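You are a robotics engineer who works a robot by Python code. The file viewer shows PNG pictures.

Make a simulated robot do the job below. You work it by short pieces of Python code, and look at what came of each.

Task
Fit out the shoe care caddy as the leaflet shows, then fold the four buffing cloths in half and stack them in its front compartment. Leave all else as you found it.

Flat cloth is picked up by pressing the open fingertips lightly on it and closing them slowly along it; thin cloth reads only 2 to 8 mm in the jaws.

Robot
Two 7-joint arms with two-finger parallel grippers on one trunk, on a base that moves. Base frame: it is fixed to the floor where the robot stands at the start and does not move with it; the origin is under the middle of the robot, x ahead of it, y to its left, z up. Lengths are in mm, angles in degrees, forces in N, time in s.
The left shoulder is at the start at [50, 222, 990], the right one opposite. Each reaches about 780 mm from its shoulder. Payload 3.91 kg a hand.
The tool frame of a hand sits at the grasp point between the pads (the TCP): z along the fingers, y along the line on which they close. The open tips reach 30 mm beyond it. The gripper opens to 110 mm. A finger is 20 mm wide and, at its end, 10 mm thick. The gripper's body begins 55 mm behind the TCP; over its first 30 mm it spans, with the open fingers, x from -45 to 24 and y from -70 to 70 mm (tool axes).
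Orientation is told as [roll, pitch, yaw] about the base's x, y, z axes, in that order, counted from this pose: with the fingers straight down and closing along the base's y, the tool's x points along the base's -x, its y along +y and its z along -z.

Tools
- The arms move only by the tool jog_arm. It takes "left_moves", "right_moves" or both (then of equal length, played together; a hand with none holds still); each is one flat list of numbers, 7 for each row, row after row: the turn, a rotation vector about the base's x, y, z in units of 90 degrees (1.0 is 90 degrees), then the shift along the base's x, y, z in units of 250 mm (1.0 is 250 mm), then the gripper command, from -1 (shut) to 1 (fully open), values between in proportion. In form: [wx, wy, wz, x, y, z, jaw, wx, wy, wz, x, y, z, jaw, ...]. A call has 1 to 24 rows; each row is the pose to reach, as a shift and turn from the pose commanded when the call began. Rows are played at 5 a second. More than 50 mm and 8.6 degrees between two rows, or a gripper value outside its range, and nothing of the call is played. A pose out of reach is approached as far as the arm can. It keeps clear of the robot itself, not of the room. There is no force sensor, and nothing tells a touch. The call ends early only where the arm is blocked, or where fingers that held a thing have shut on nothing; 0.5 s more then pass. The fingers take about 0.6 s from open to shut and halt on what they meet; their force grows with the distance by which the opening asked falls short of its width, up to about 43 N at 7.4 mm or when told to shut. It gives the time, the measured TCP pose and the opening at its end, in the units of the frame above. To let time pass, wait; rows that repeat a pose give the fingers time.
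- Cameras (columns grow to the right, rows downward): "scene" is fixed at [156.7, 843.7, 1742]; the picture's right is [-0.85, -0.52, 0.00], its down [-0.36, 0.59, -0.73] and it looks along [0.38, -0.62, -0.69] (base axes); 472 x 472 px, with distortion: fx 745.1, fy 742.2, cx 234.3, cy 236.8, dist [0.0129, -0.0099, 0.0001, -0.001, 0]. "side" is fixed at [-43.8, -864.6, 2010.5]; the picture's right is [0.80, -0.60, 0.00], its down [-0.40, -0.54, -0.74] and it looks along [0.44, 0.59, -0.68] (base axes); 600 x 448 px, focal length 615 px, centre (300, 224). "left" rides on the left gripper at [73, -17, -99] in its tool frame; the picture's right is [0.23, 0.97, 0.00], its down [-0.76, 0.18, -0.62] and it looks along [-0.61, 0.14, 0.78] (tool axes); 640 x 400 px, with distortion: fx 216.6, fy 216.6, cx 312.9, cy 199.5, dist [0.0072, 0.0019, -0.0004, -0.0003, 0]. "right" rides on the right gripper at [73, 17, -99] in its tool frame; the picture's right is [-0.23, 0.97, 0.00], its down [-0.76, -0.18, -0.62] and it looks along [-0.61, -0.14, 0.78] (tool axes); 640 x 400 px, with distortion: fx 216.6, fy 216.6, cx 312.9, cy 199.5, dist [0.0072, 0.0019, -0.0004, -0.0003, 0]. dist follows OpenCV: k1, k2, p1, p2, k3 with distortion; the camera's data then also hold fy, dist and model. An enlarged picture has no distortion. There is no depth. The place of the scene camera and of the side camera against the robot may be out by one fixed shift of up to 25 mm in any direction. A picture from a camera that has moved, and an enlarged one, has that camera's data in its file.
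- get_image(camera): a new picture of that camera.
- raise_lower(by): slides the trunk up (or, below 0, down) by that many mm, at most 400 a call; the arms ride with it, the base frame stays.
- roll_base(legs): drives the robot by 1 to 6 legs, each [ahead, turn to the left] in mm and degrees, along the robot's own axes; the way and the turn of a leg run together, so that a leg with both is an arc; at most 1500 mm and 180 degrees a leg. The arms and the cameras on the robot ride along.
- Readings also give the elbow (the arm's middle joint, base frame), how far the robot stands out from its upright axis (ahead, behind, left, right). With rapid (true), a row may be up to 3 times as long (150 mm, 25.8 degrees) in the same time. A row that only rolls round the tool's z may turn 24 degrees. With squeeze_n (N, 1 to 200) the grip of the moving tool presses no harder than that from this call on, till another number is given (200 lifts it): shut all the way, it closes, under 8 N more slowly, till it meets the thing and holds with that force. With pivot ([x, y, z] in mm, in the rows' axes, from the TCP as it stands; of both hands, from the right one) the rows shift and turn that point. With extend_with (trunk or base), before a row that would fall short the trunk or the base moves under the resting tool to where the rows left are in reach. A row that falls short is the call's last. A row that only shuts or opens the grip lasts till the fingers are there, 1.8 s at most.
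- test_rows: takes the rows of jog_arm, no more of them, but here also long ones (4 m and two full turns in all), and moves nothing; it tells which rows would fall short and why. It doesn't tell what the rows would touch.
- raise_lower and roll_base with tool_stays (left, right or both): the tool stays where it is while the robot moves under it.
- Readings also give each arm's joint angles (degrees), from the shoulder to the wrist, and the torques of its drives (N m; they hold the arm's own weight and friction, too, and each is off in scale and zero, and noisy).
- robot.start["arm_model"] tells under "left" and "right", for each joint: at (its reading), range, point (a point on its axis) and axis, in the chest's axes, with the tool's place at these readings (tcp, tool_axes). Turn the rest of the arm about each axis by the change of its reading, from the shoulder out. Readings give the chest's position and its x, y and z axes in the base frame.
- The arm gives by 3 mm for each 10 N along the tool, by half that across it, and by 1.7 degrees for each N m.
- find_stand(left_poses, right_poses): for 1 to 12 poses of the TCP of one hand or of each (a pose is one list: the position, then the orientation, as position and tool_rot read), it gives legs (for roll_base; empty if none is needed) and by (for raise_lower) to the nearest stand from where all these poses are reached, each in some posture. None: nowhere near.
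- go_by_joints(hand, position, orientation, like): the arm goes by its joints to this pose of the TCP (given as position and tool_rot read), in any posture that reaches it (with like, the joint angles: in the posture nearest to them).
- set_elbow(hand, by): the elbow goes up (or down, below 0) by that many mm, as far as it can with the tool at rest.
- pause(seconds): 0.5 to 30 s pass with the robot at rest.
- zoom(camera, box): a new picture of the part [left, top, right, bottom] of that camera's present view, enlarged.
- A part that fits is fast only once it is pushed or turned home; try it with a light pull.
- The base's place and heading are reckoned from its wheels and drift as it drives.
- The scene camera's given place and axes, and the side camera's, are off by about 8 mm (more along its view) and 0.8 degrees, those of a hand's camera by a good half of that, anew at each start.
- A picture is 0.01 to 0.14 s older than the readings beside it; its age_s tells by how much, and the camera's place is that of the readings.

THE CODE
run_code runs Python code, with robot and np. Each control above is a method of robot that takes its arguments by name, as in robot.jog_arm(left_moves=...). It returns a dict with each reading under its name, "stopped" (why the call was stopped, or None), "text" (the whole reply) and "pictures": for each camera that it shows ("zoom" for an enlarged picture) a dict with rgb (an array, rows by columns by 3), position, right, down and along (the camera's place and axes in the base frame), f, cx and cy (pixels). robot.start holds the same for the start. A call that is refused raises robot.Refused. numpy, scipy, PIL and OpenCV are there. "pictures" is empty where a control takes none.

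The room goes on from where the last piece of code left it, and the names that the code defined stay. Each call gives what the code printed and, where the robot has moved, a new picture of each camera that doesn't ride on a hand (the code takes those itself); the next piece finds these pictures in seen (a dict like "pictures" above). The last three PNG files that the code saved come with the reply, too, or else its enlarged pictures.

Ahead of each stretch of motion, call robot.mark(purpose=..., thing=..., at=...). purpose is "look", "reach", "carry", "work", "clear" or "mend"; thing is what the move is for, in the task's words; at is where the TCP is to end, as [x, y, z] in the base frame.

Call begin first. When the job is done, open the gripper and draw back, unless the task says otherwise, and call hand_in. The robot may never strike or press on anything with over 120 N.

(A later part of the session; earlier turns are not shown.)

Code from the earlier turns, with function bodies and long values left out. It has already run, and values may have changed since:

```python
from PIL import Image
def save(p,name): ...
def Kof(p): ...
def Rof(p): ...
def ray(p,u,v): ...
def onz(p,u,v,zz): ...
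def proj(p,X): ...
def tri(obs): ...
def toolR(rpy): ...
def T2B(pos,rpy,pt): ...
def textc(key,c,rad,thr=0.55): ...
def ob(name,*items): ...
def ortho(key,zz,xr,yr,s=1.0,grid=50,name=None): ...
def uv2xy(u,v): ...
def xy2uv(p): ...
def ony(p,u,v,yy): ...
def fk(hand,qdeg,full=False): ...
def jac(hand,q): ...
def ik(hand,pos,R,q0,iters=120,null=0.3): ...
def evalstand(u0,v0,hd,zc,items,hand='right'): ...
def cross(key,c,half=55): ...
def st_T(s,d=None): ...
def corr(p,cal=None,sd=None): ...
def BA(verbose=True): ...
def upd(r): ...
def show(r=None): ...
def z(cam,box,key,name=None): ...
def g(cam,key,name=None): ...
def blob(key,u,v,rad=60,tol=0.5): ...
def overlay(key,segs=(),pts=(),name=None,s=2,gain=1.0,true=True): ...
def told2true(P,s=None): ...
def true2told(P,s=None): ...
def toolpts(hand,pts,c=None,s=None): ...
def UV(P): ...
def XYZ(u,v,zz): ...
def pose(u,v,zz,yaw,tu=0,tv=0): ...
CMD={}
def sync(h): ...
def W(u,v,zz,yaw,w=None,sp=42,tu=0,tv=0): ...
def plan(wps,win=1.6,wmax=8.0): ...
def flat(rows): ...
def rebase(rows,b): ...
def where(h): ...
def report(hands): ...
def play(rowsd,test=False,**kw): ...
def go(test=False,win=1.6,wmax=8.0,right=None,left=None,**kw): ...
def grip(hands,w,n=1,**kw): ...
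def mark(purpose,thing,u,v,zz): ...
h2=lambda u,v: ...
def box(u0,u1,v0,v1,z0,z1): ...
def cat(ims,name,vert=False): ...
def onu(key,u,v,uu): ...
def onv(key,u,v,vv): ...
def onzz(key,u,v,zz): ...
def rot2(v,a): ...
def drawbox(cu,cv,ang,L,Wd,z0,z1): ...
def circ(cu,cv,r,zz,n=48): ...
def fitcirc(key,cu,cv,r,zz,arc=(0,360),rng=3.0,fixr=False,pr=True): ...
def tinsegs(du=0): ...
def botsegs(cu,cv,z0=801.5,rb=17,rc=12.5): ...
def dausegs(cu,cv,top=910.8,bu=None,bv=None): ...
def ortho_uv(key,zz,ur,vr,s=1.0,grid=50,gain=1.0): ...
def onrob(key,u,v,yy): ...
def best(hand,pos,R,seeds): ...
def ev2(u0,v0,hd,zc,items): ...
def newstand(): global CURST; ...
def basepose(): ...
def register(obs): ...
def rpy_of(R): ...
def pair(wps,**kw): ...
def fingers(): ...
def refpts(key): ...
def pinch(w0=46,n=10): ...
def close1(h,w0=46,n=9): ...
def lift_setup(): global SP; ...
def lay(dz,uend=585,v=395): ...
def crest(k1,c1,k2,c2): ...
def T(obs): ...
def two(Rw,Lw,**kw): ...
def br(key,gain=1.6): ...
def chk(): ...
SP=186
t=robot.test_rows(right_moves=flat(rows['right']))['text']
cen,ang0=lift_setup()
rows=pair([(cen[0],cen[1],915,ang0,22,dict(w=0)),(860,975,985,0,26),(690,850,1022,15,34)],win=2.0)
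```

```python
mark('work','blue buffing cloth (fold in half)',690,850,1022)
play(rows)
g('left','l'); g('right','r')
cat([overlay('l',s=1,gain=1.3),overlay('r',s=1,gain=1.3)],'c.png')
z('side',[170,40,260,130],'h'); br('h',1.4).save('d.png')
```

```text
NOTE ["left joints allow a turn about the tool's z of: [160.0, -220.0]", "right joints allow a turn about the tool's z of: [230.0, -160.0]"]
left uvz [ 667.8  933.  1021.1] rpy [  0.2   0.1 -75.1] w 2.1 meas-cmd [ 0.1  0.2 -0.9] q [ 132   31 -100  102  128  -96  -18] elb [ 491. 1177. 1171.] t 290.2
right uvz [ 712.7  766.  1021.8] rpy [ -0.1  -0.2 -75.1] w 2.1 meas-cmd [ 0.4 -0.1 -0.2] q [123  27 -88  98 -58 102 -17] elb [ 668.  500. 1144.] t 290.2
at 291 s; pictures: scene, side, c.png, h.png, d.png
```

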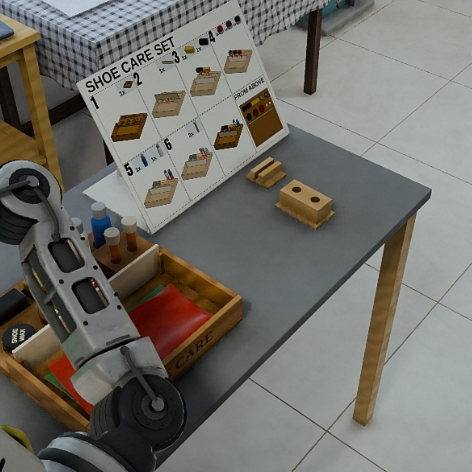

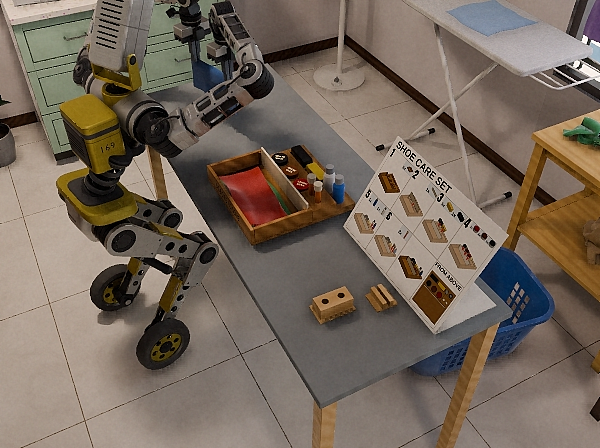

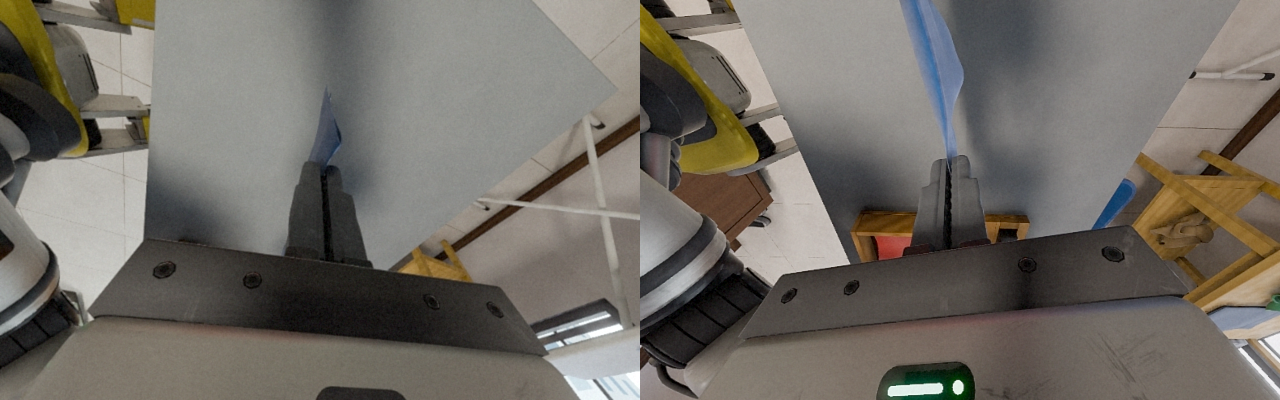

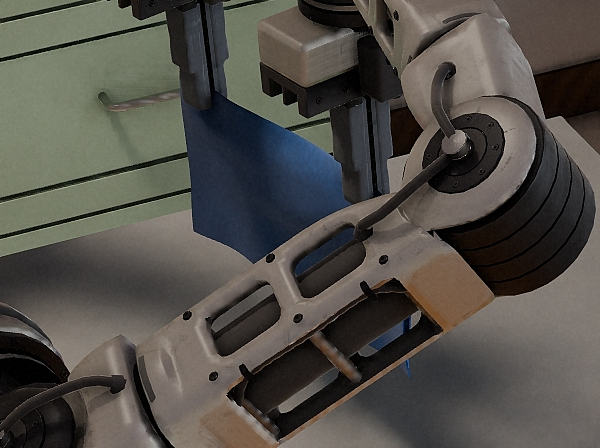

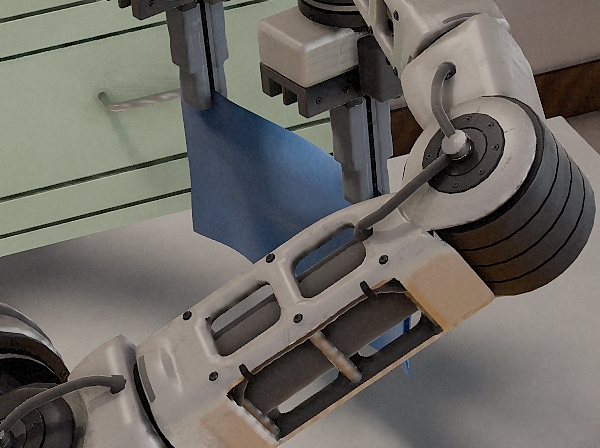

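```python
mark('carry','blue buffing cloth',633,626,1022)
r=upd(robot.roll_base(legs=[[-46,-36.3]])); print(r['stopped'])
newstand(); print(basepose()); report(['left','right'])
g('right','r'); g('left','l'); refpts('r').save('c.png')
cat([ortho_uv('r',859.7,(500,800),(200,600),2,gain=1.4),ortho_uv('l',859.7,(500,800),(400,650),2,gain=1.4)],'e.png')
z('scene',[0,280,190,470],'b'); z('side',[170,90,310,195],'a'); cat([br('a',1.3),br('b',1.3)],'d.png'); Image.open('c.png').save('c2.png'); Image.open('e.png').save('e2.png')
```

```text
None
(array([290.8 , 761.47]), np.float64(-23.522786717168252))
left uvz [ 662.1  706.2 1020.9] rpy [   0.2    0.1 -111.3] w 2.1 meas-cmd [0. 0. 0.] q [132  31 -99 102 127 -96 -18] elb [ 652. 1005. 1171.] t 293.3
right uvz [ 599.6  545.  1021.5] rpy [  -0.1   -0.2 -111.3] w 2.1 meas-cmd [0. 0. 0.] q [123  27 -88  98 -58 102 -17] elb [ 393.  354. 1144.] t 293.3
at 294 s; pictures: scene, side, d.png, c2.png, e2.png
```

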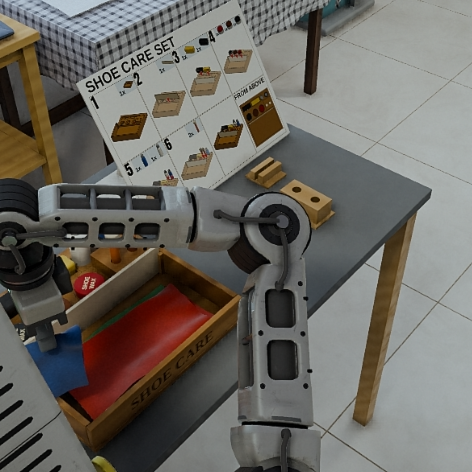

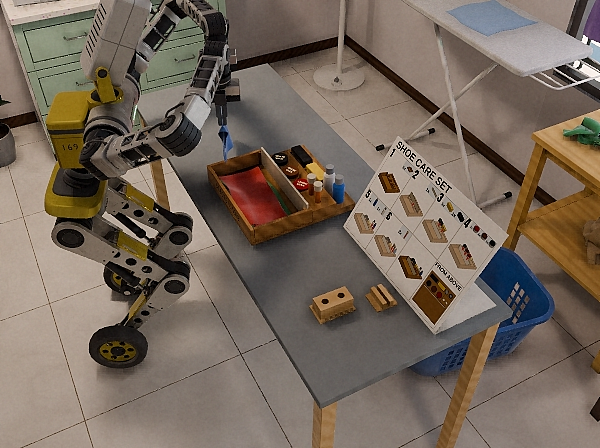

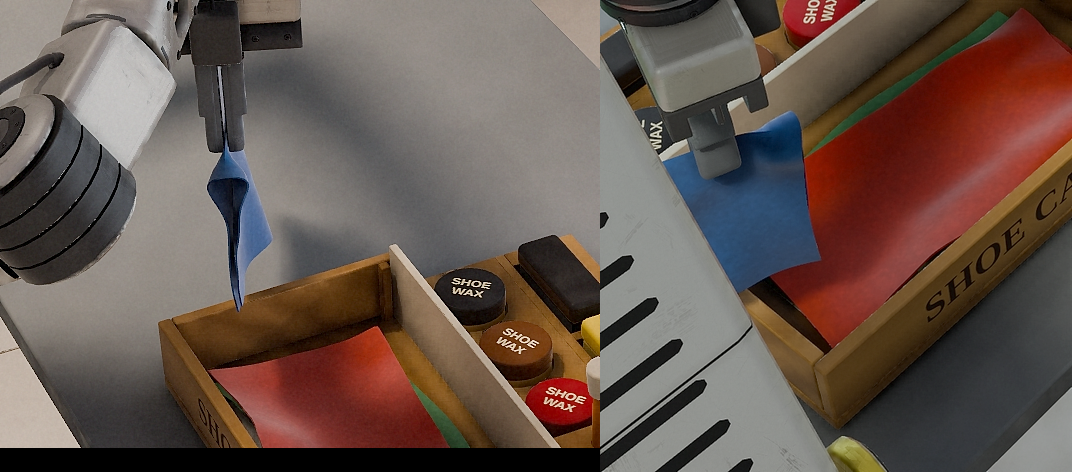

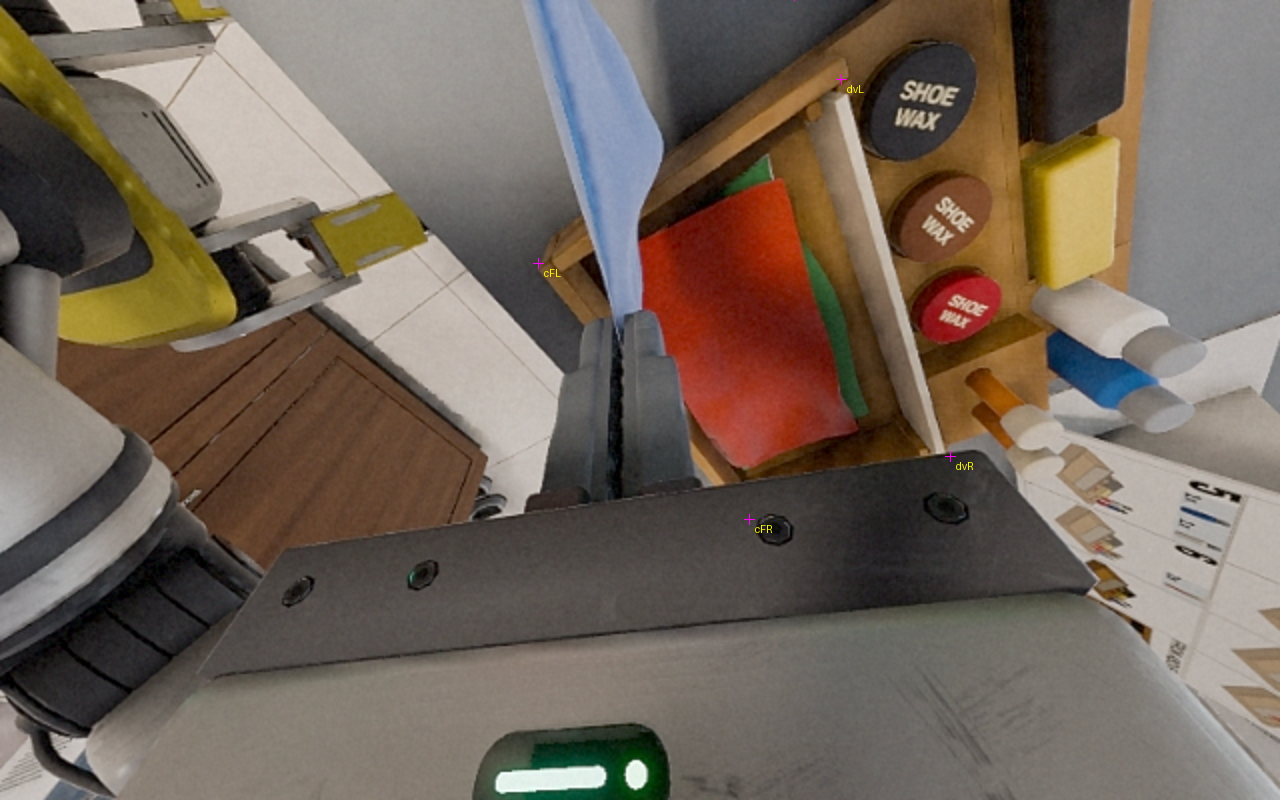

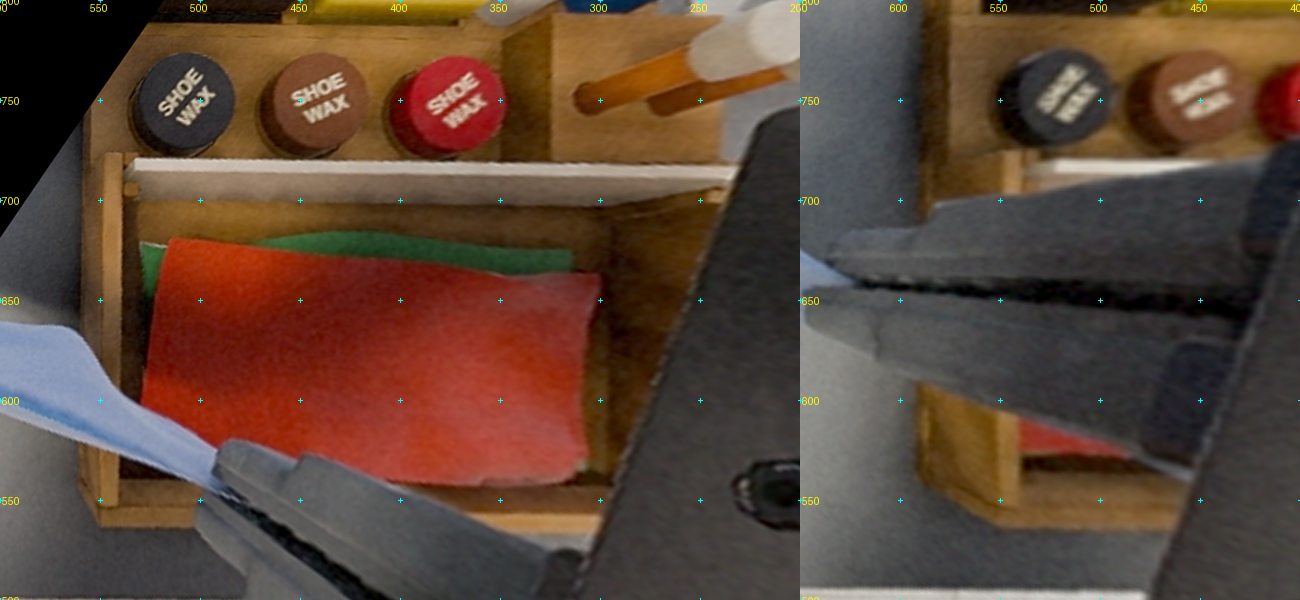

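```python
register([('cFL','r',544/2,268/2),('dvL','r',841/2,95/2),('dvR','r',941/2,461/2)])
for h in('left','right'): sync(h)
report(['left','right'])
ortho_uv('r',859.7,(500,800),(200,600),2,gain=1.4).save('e.png')
X,e=T([('a',240,311),('b',222,260)]); print('blue right corner',UV(X).round(0),e.round(1))
X,e=T([('a',210,371),('b',224,349)]); print('red left corner (scene partly hidden)',UV(X).round(0),e.round(1))
z('side',[205,150,305,225],'h'); br('h',1.4).save('c.png')
```

```text
stand 9 [  9.32 -19.48   0.78] -> [  6.58 -20.77   1.75] res [ 2. -2. -1. -0. -1.  3.]
(array([288.28, 759.79]), np.float64(-22.549596876477437))
left uvz [ 660.4  710.8 1020.9] rpy [   0.2    0.1 -110.3] w 2.1 meas-cmd [0. 0. 0.] q [132  31 -99 102 127 -96 -18] elb [ 652. 1005. 1171.] t 293.3
right uvz [ 600.7  548.6 1021.5] rpy [  -0.1   -0.2 -110.3] w 2.1 meas-cmd [0. 0. 0.] q [123  27 -88  98 -58 102 -17] elb [ 393.  354. 1144.] t 293.3
blue right corner [586. 513. 881.] [0.9 0.9]
red left corner (scene partly hidden) [570. 532. 824.] [3.7 3.7]
at 294 s; pictures: e.png, h.png, c.png
```

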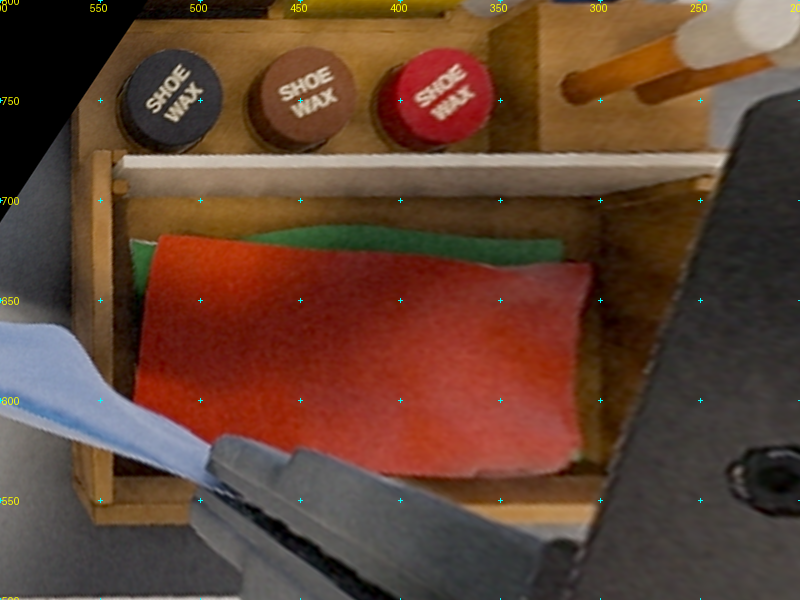

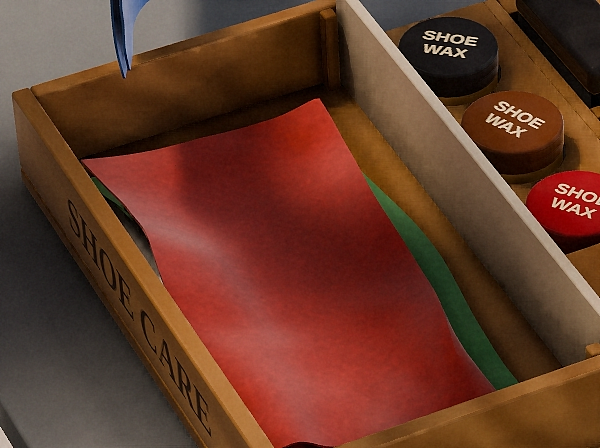

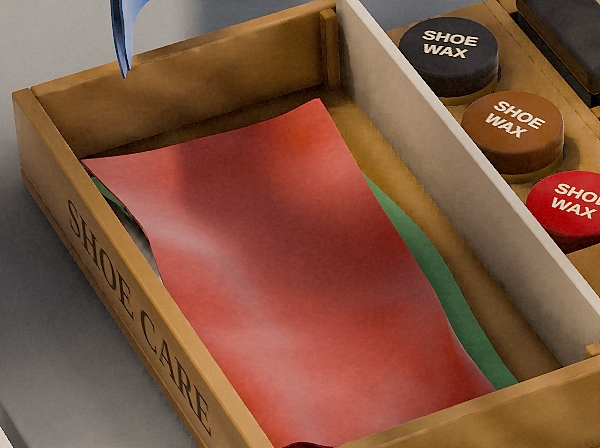

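```python
rows=pair([(658,520,1021,-8,34),(692,398.5,1018,0,30),(698,398.5,978,0,16)],win=1.8)
t=robot.test_rows(**{h+'_moves':flat(rows[h]) for h in rows})['text']; print(t)
if 'every row is in reach' in t:
    mark('carry','blue buffing cloth',698,398.5,978)
    play(rows)
    z('scene',[0,220,250,470],'b'); z('side',[200,110,340,240],'a'); g('left','l'); g('right','r')
    cat([overlay('l',s=1,gain=1.3),overlay('r',s=1,gain=1.3)],'c.png')
    cat([Image.open('a.png'),Image.open('b.png')],'d.png')
```

```text
every row is in reach
NOTE ["left joints allow a turn about the tool's z of: [160.0, -190.0]", "right joints allow a turn about the tool's z of: [270.0, -80.0]"]
left uvz [697.5 483.8 977.6] rpy [ -0.1  -0.1 -90.1] w 2.1 meas-cmd [-0.5 -0.4 -0.4] q [ 118  -16 -106   39  125  -97  -14] elb [ 602.  765. 1122.] t 296.9
right uvz [697.6 310.6 977.7] rpy [ -0.1   0.2 -90.1] w 2.1 meas-cmd [-0.4 -1.  -0.3] q [ 114   32 -100   58  -74  103  -86] elb [ 394.  328. 1098.] t 296.9
at 297 s; pictures: scene, side, r.png, c.png, d.png
```

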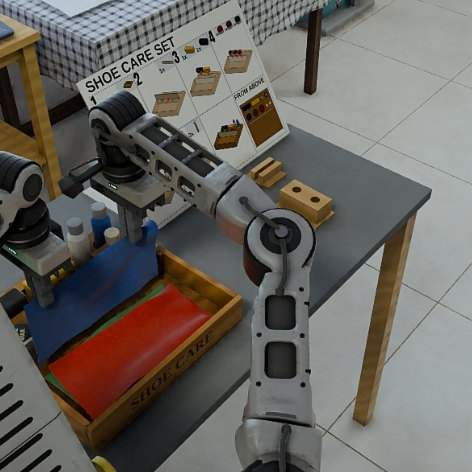

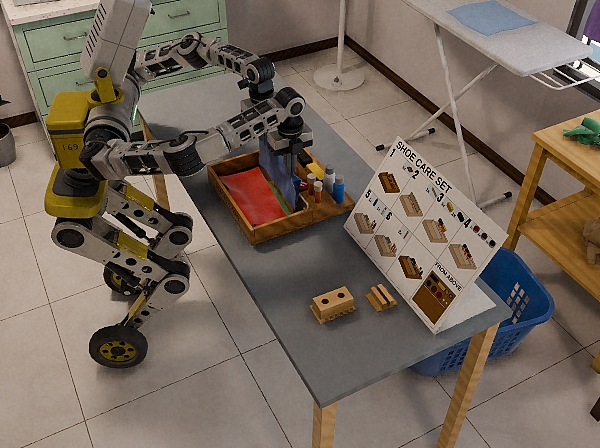

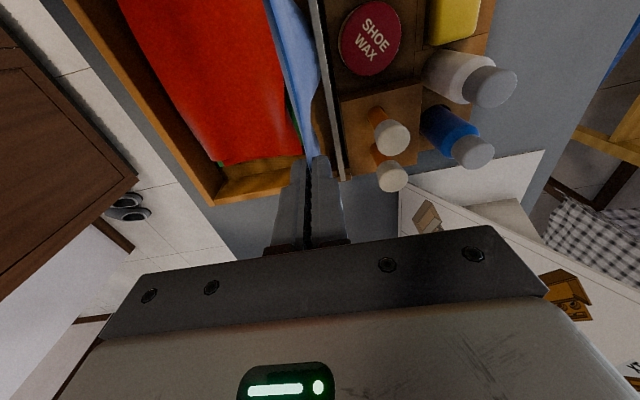

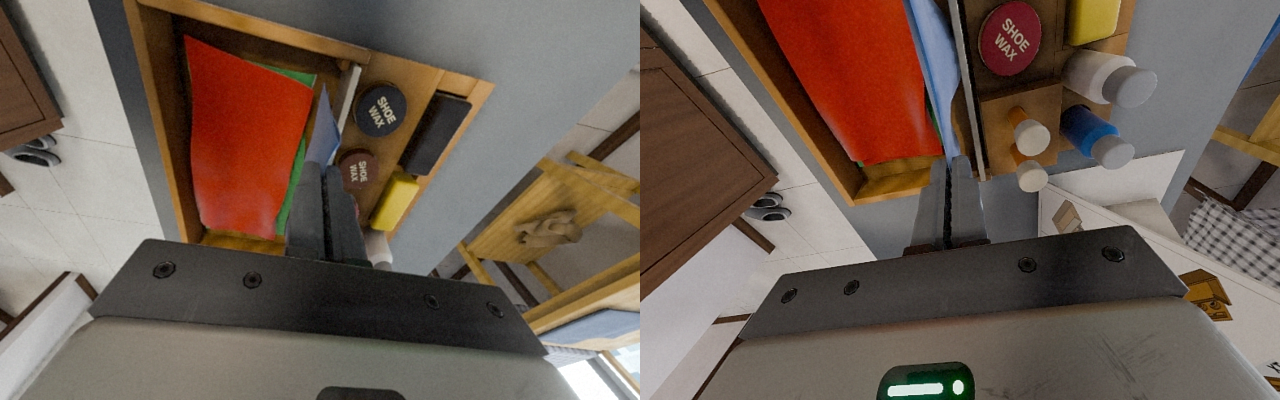

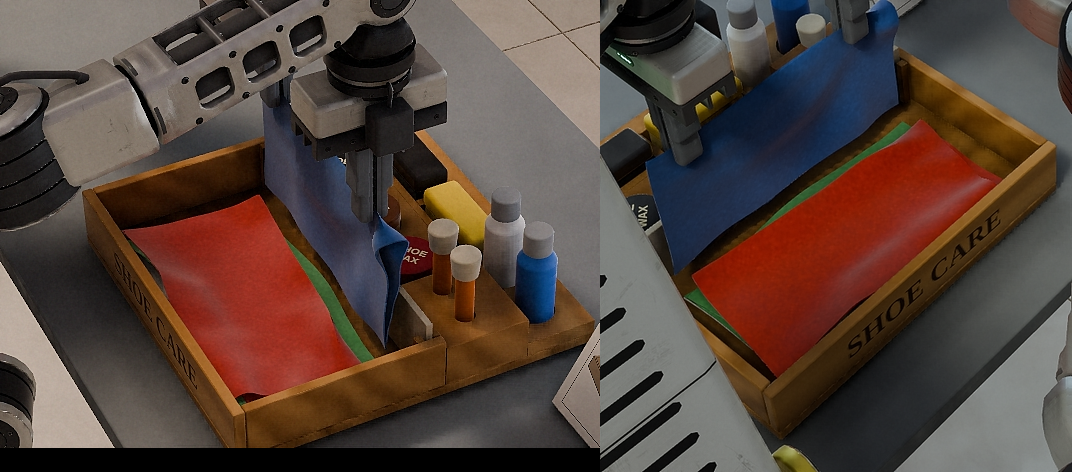

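```python
mark('carry','blue buffing cloth',591,398.5,871)
rows=pair([(697,398.5,965,0,10),(687,398.5,956,0,12),(662,398.5,940,0,16),(629,398.5,912,0,18),(603,398.5,884,0,16),(591,398.5,871,0,10)],win=1.4)
play(rows)
z('scene',[0,220,250,470],'b'); z('side',[200,130,330,250],'a'); g('left','l'); g('right','r')
cat([overlay('l',s=1,gain=1.3),overlay('r',s=1,gain=1.3)],'c.png')
cat([Image.open('a.png'),Image.open('b.png')],'d.png')
cat([ortho_uv('l',833,(530,730),(380,560),3,gain=1.4),ortho_uv('r',833,(530,730),(230,440),3,gain=1.4)],'e.png')
```

```text
NOTE ["left joints allow a turn about the tool's z of: [180.0, -120.0]", "right joints allow a turn about the tool's z of: [250.0, -100.0]"]
left uvz [590.8 484.3 871.3] rpy [ -0.1  -0.1 -90.1] w 2.1 meas-cmd [-0.2  0.1  0.3] q [ 116  -13 -108   72  122  -77   10] elb [ 616.  775. 1115.] t 300.4
right uvz [590.9 311.3 871.5] rpy [  0.    0.2 -90.1] w 2.1 meas-cmd [-0.1 -0.3  0.5] q [ 110   58 -104   98  -79   91  -73] elb [ 284.  267. 1051.] t 300.4
at 300 s; pictures: scene, side, c.png, d.png, e.png
```

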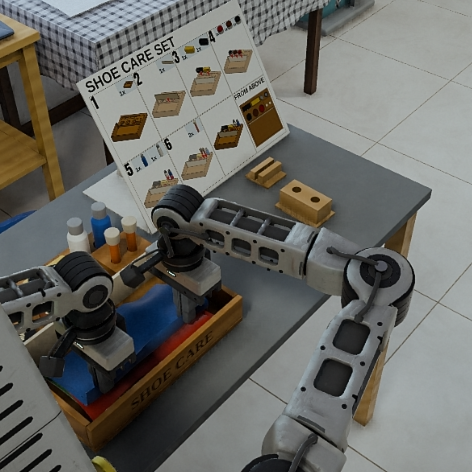

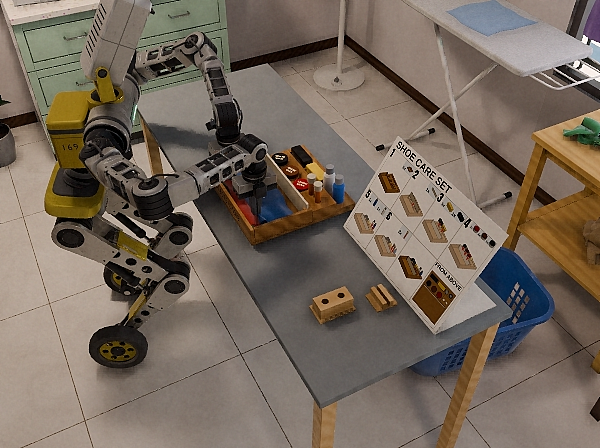

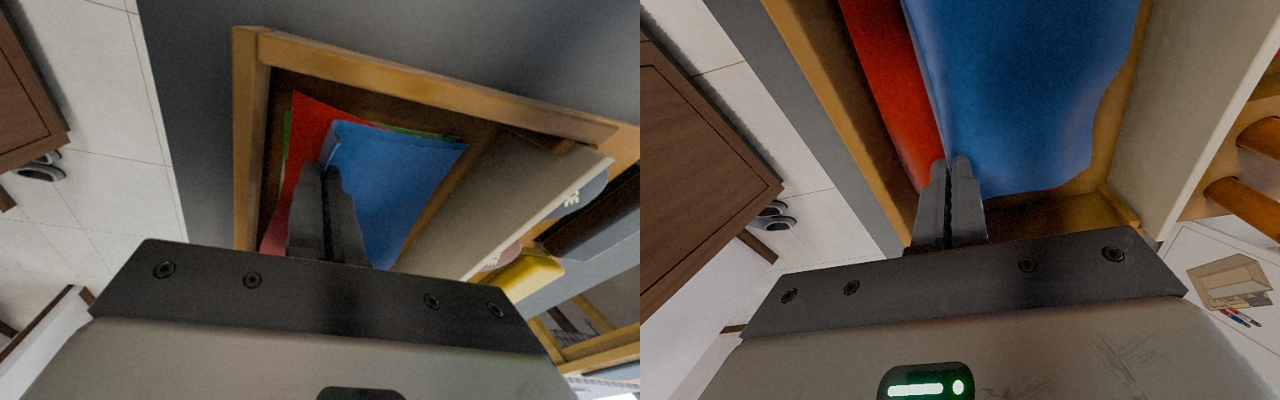

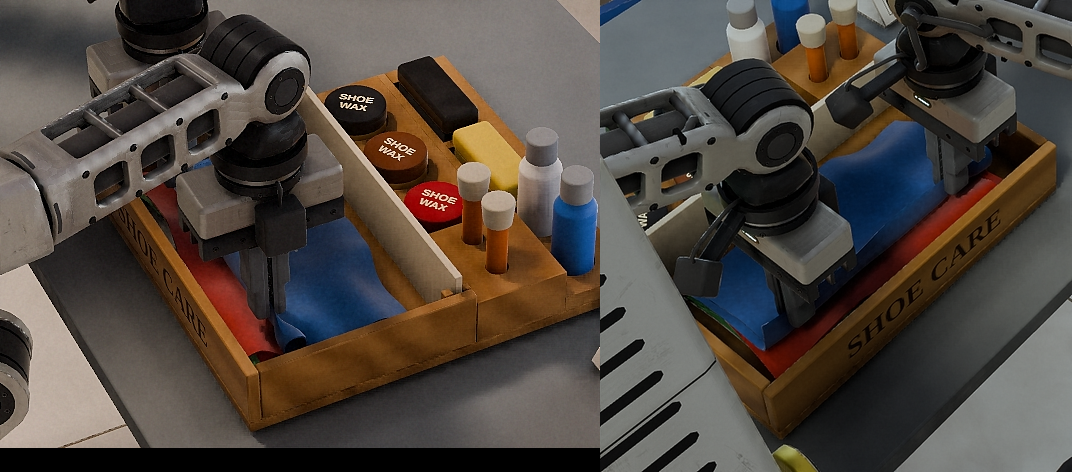

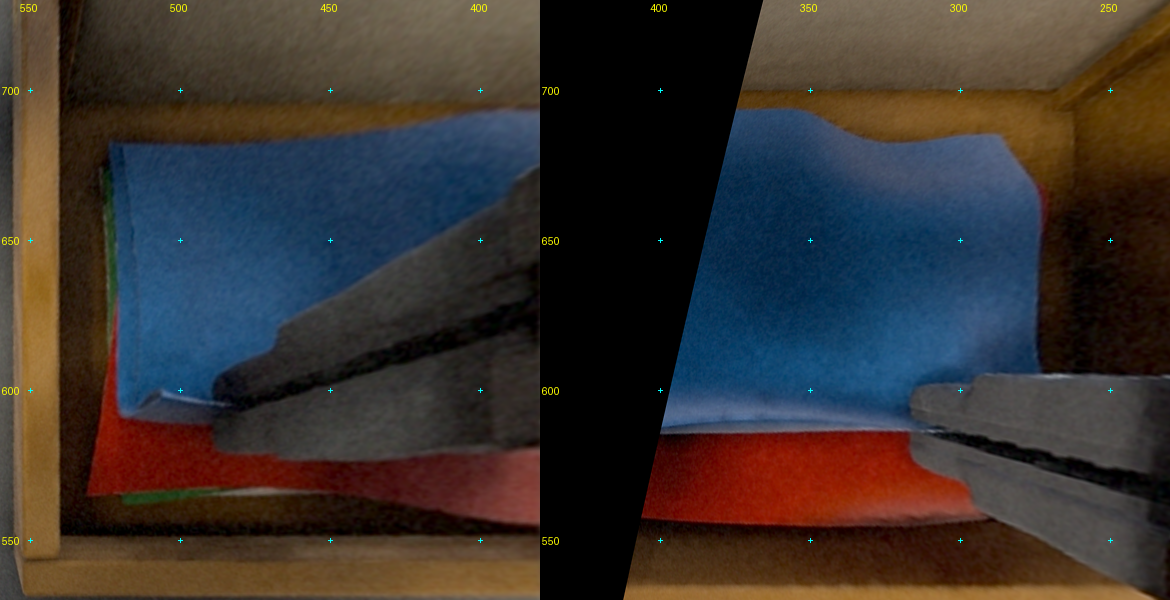

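```python
mark('clear','blue buffing cloth',575,398.5,1010)
go(right=[dict(W(583,311.5,873,-90,w=26,sp=8),t=3),W(581,311.5,905,-90,w=28,sp=12),W(578,311.5,945,-90,w=55,sp=24),W(575,305,1010,-90,w=110,sp=30)],
   left=[dict(W(583,484.3,873,-90,w=26,sp=8),t=3),W(581,484.3,905,-90,w=28,sp=12),W(578,484.3,945,-90,w=55,sp=24),W(575,495,1010,-90,w=110,sp=30)],win=1.0)
z('scene',[0,220,250,470],'b'); z('side',[200,130,330,250],'a'); g('left','l'); g('right','r')
cat([overlay('l',s=1,gain=1.3),overlay('r',s=1,gain=1.3)],'c.png')
cat([Image.open('a.png'),Image.open('b.png')],'d.png')
cat([ortho_uv('l',835,(530,730),(350,560),3,gain=1.4),ortho_uv('r',835,(530,730),(230,440),3,gain=1.4)],'e.png')
```

```text
NOTE ["left joints allow a turn about the tool's z of: [180.0, -150.0]", "right joints allow a turn about the tool's z of: [260.0, -90.0]"]
right uvz [ 574.7  304.9 1010.5] rpy [ -0.2  -0.1 -90.1] w 109.9 meas-cmd [-0.3 -0.1  0.5] q [124  54 -98  88 -70 110 -77] elb [ 284.  281. 1098.] t 303.1
left uvz [ 574.2  495.2 1010.2] rpy [ -0.1  -0.2 -90.2] w 109.7 meas-cmd [-0.8  0.3  0.2] q [128 -12 -98  64 131 -93   7] elb [ 588.  792. 1171.] t 303.1
at 303 s; pictures: scene, side, c.png, d.png, e.png
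```

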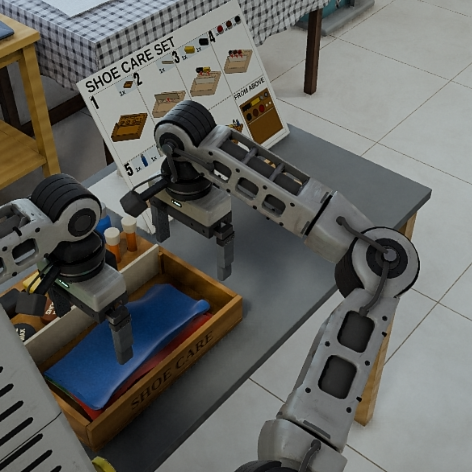

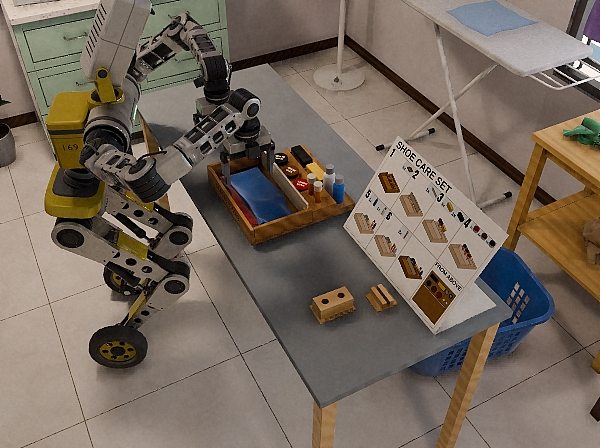

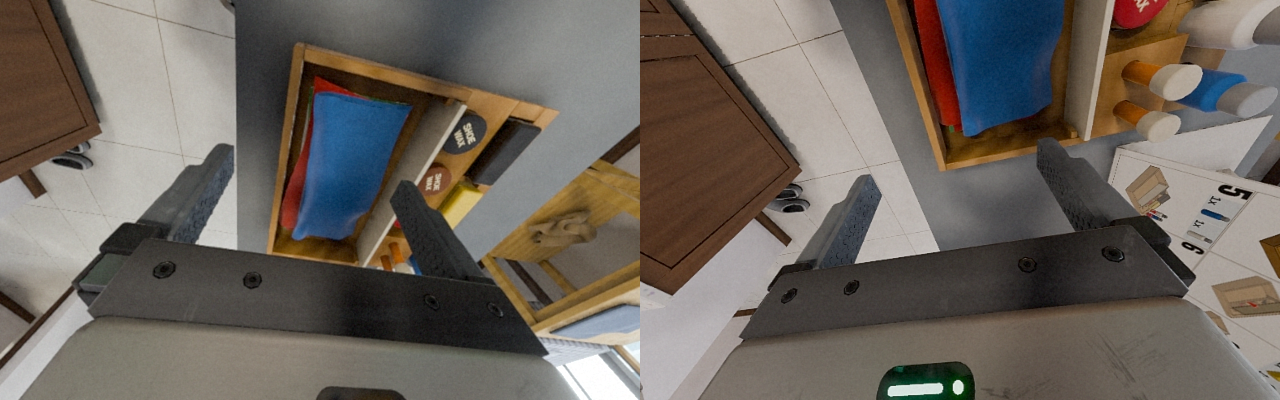

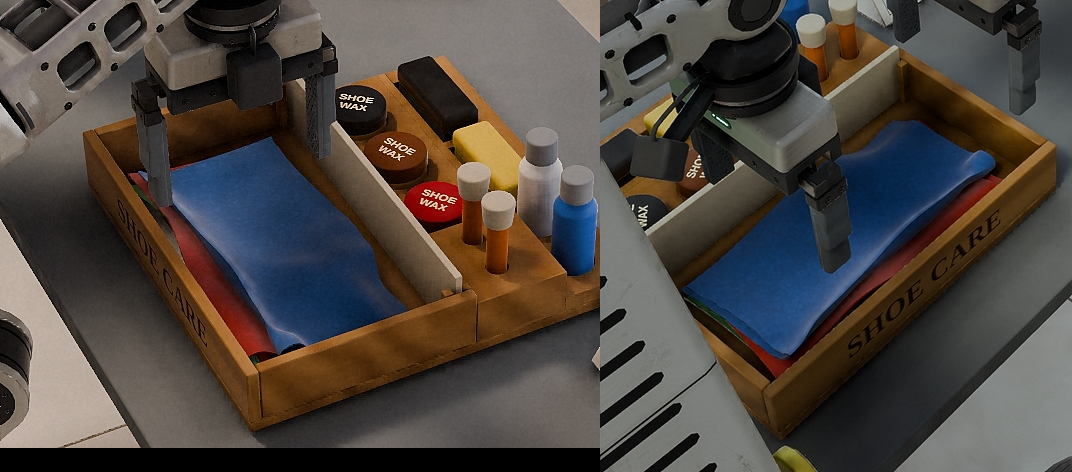

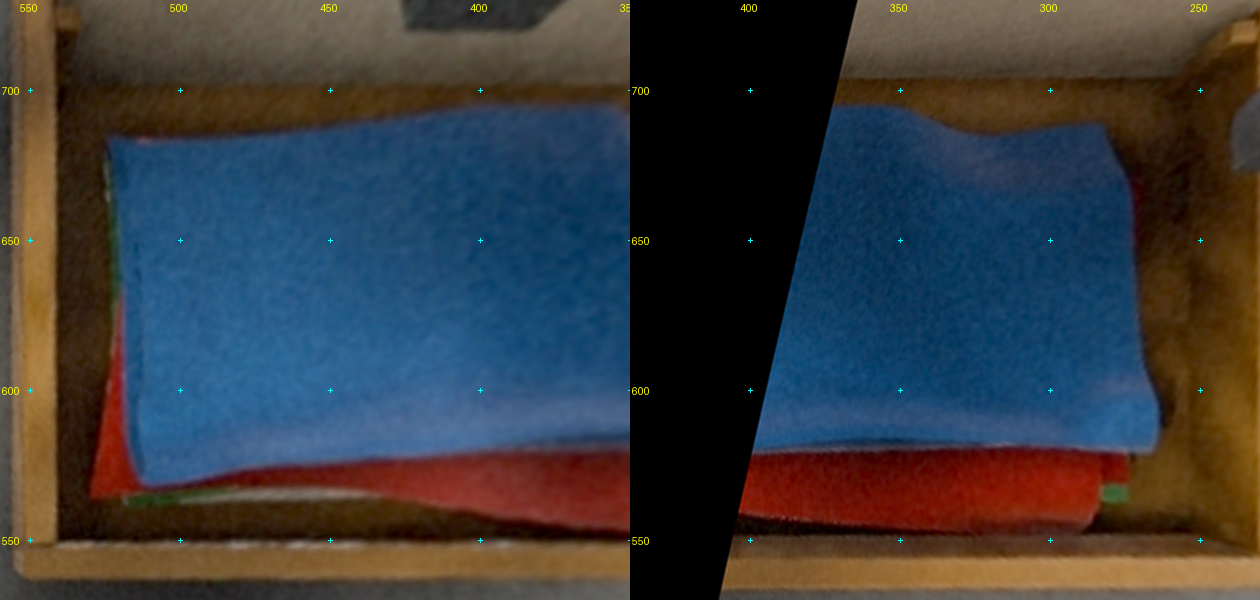

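```python
z('side',[225,165,305,230],'a'); z('scene',[120,260,230,370],'b'); z('scene',[35,330,135,430],'f'); z('right',[290,60,430,150],'g'); z('left',[275,70,425,250],'h')
br('a',1.4).save('c.png'); cat([br('b',1.5),br('f',1.5)],'d.png'); cat([br('g',1.5),br('h',1.3)],'e.png')
```

```text
at 303 s; pictures: c.png, d.png, e.png
```

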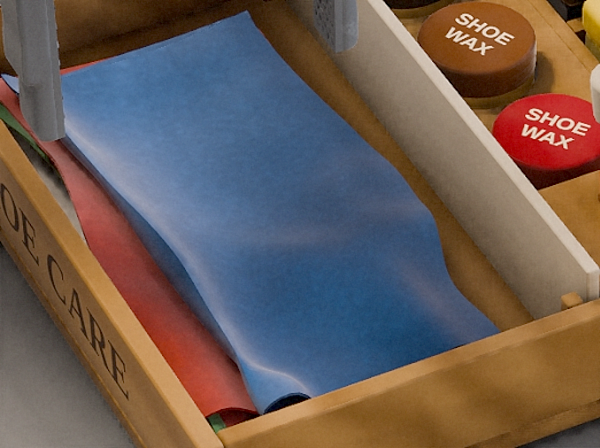

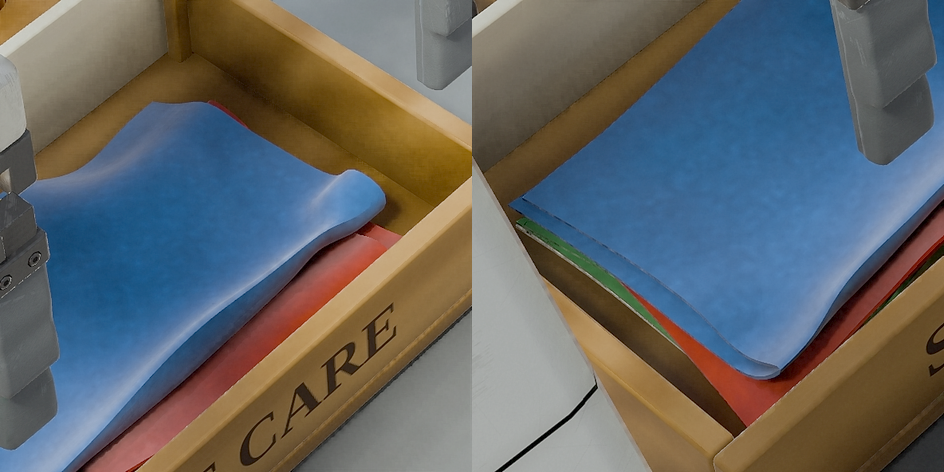

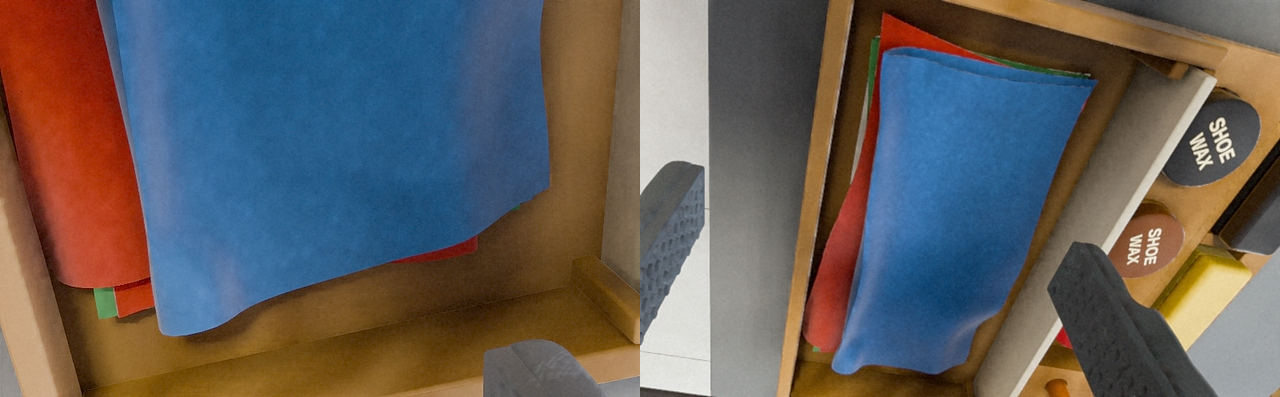

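```python
for nm,o in (('blue fold R top',[('a',290,396),('b',357,171)]),('blue corner R',[('g',549,188),('b',152,103)]),('blue corner L',[('a',248,11),('f',38,203)])):
    X,e=T(o); print(nm,UV(X).round(0),e.round(1))
# crest in the middle: intersect the crest line seen by side and by the left camera
for (x,y) in ((160,240),(200,295),(110,180)):
    best=min(((T([('a',x,y),('h',hx,hy)])[1][0],hx,hy) for hy in np.arange(120,340,2.) for hx in [np.interp(hy,[120,200,260,340],[240,232,226,211])]))
    print('crest',UV(T([('a',x,y),('h',best[1],best[2])])[0]).round(0),np.round(best,1))
z('side',[345,130,505,335],'a'); z('side',[255,135,365,225],'b'); z('scene',[225,80,295,160],'f')
Image.open('a.png').save('c.png'); cat([br('b',1.3),br('f',1.2)],'d.png'); g('side','e')
```

```text
blue fold R top [592. 269. 841.] [1.4 1.4]
blue corner R [698. 275. 813.] [0.4 0.4]
blue corner L [691. 521. 824.] [0.1 0.1]
crest [586. 384. 837.] [  0.1 226.4 256. ]
crest [589. 350. 831.] [  0.  220.8 288. ]
crest [581. 423. 842.] [  0.1 231.  210. ]
at 303 s; pictures: c.png, d.png, e.png
```

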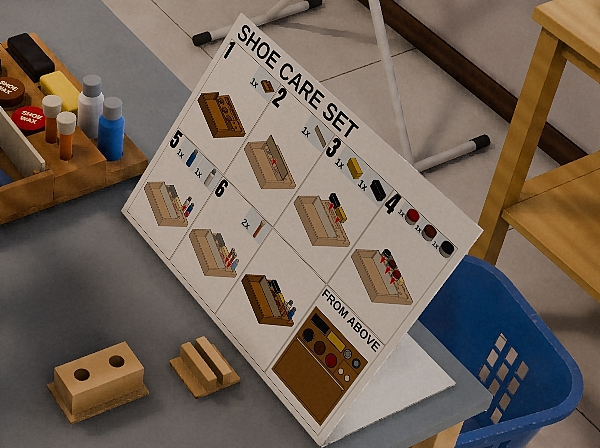

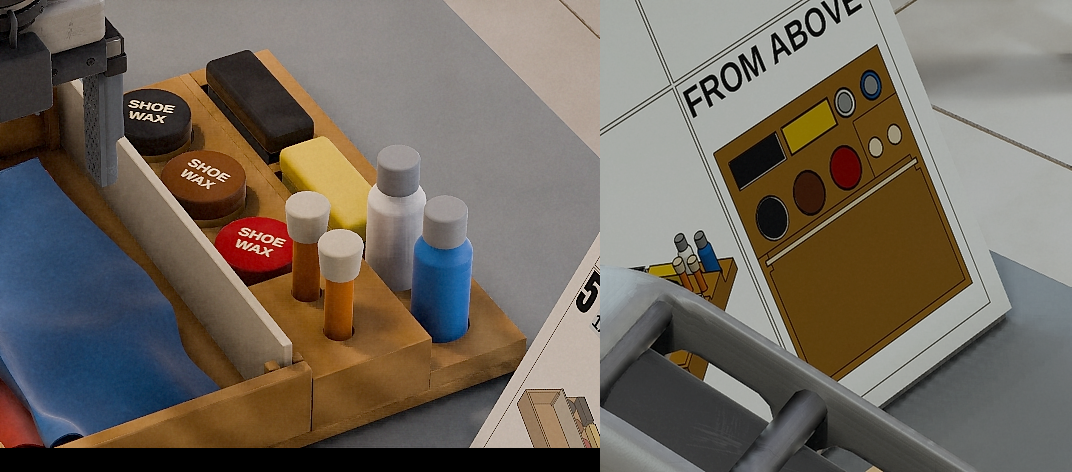

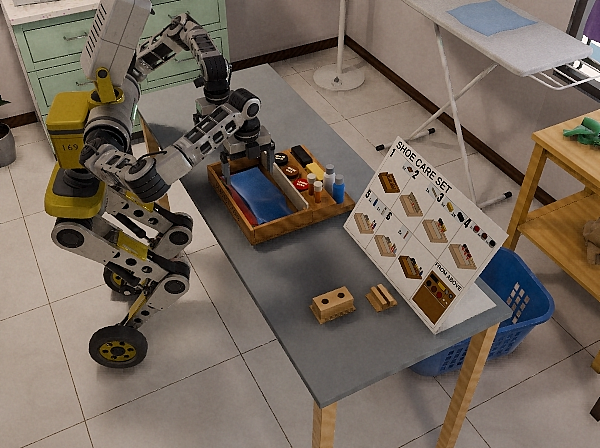

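Request:
hand_in()

```text
Handed in.
```

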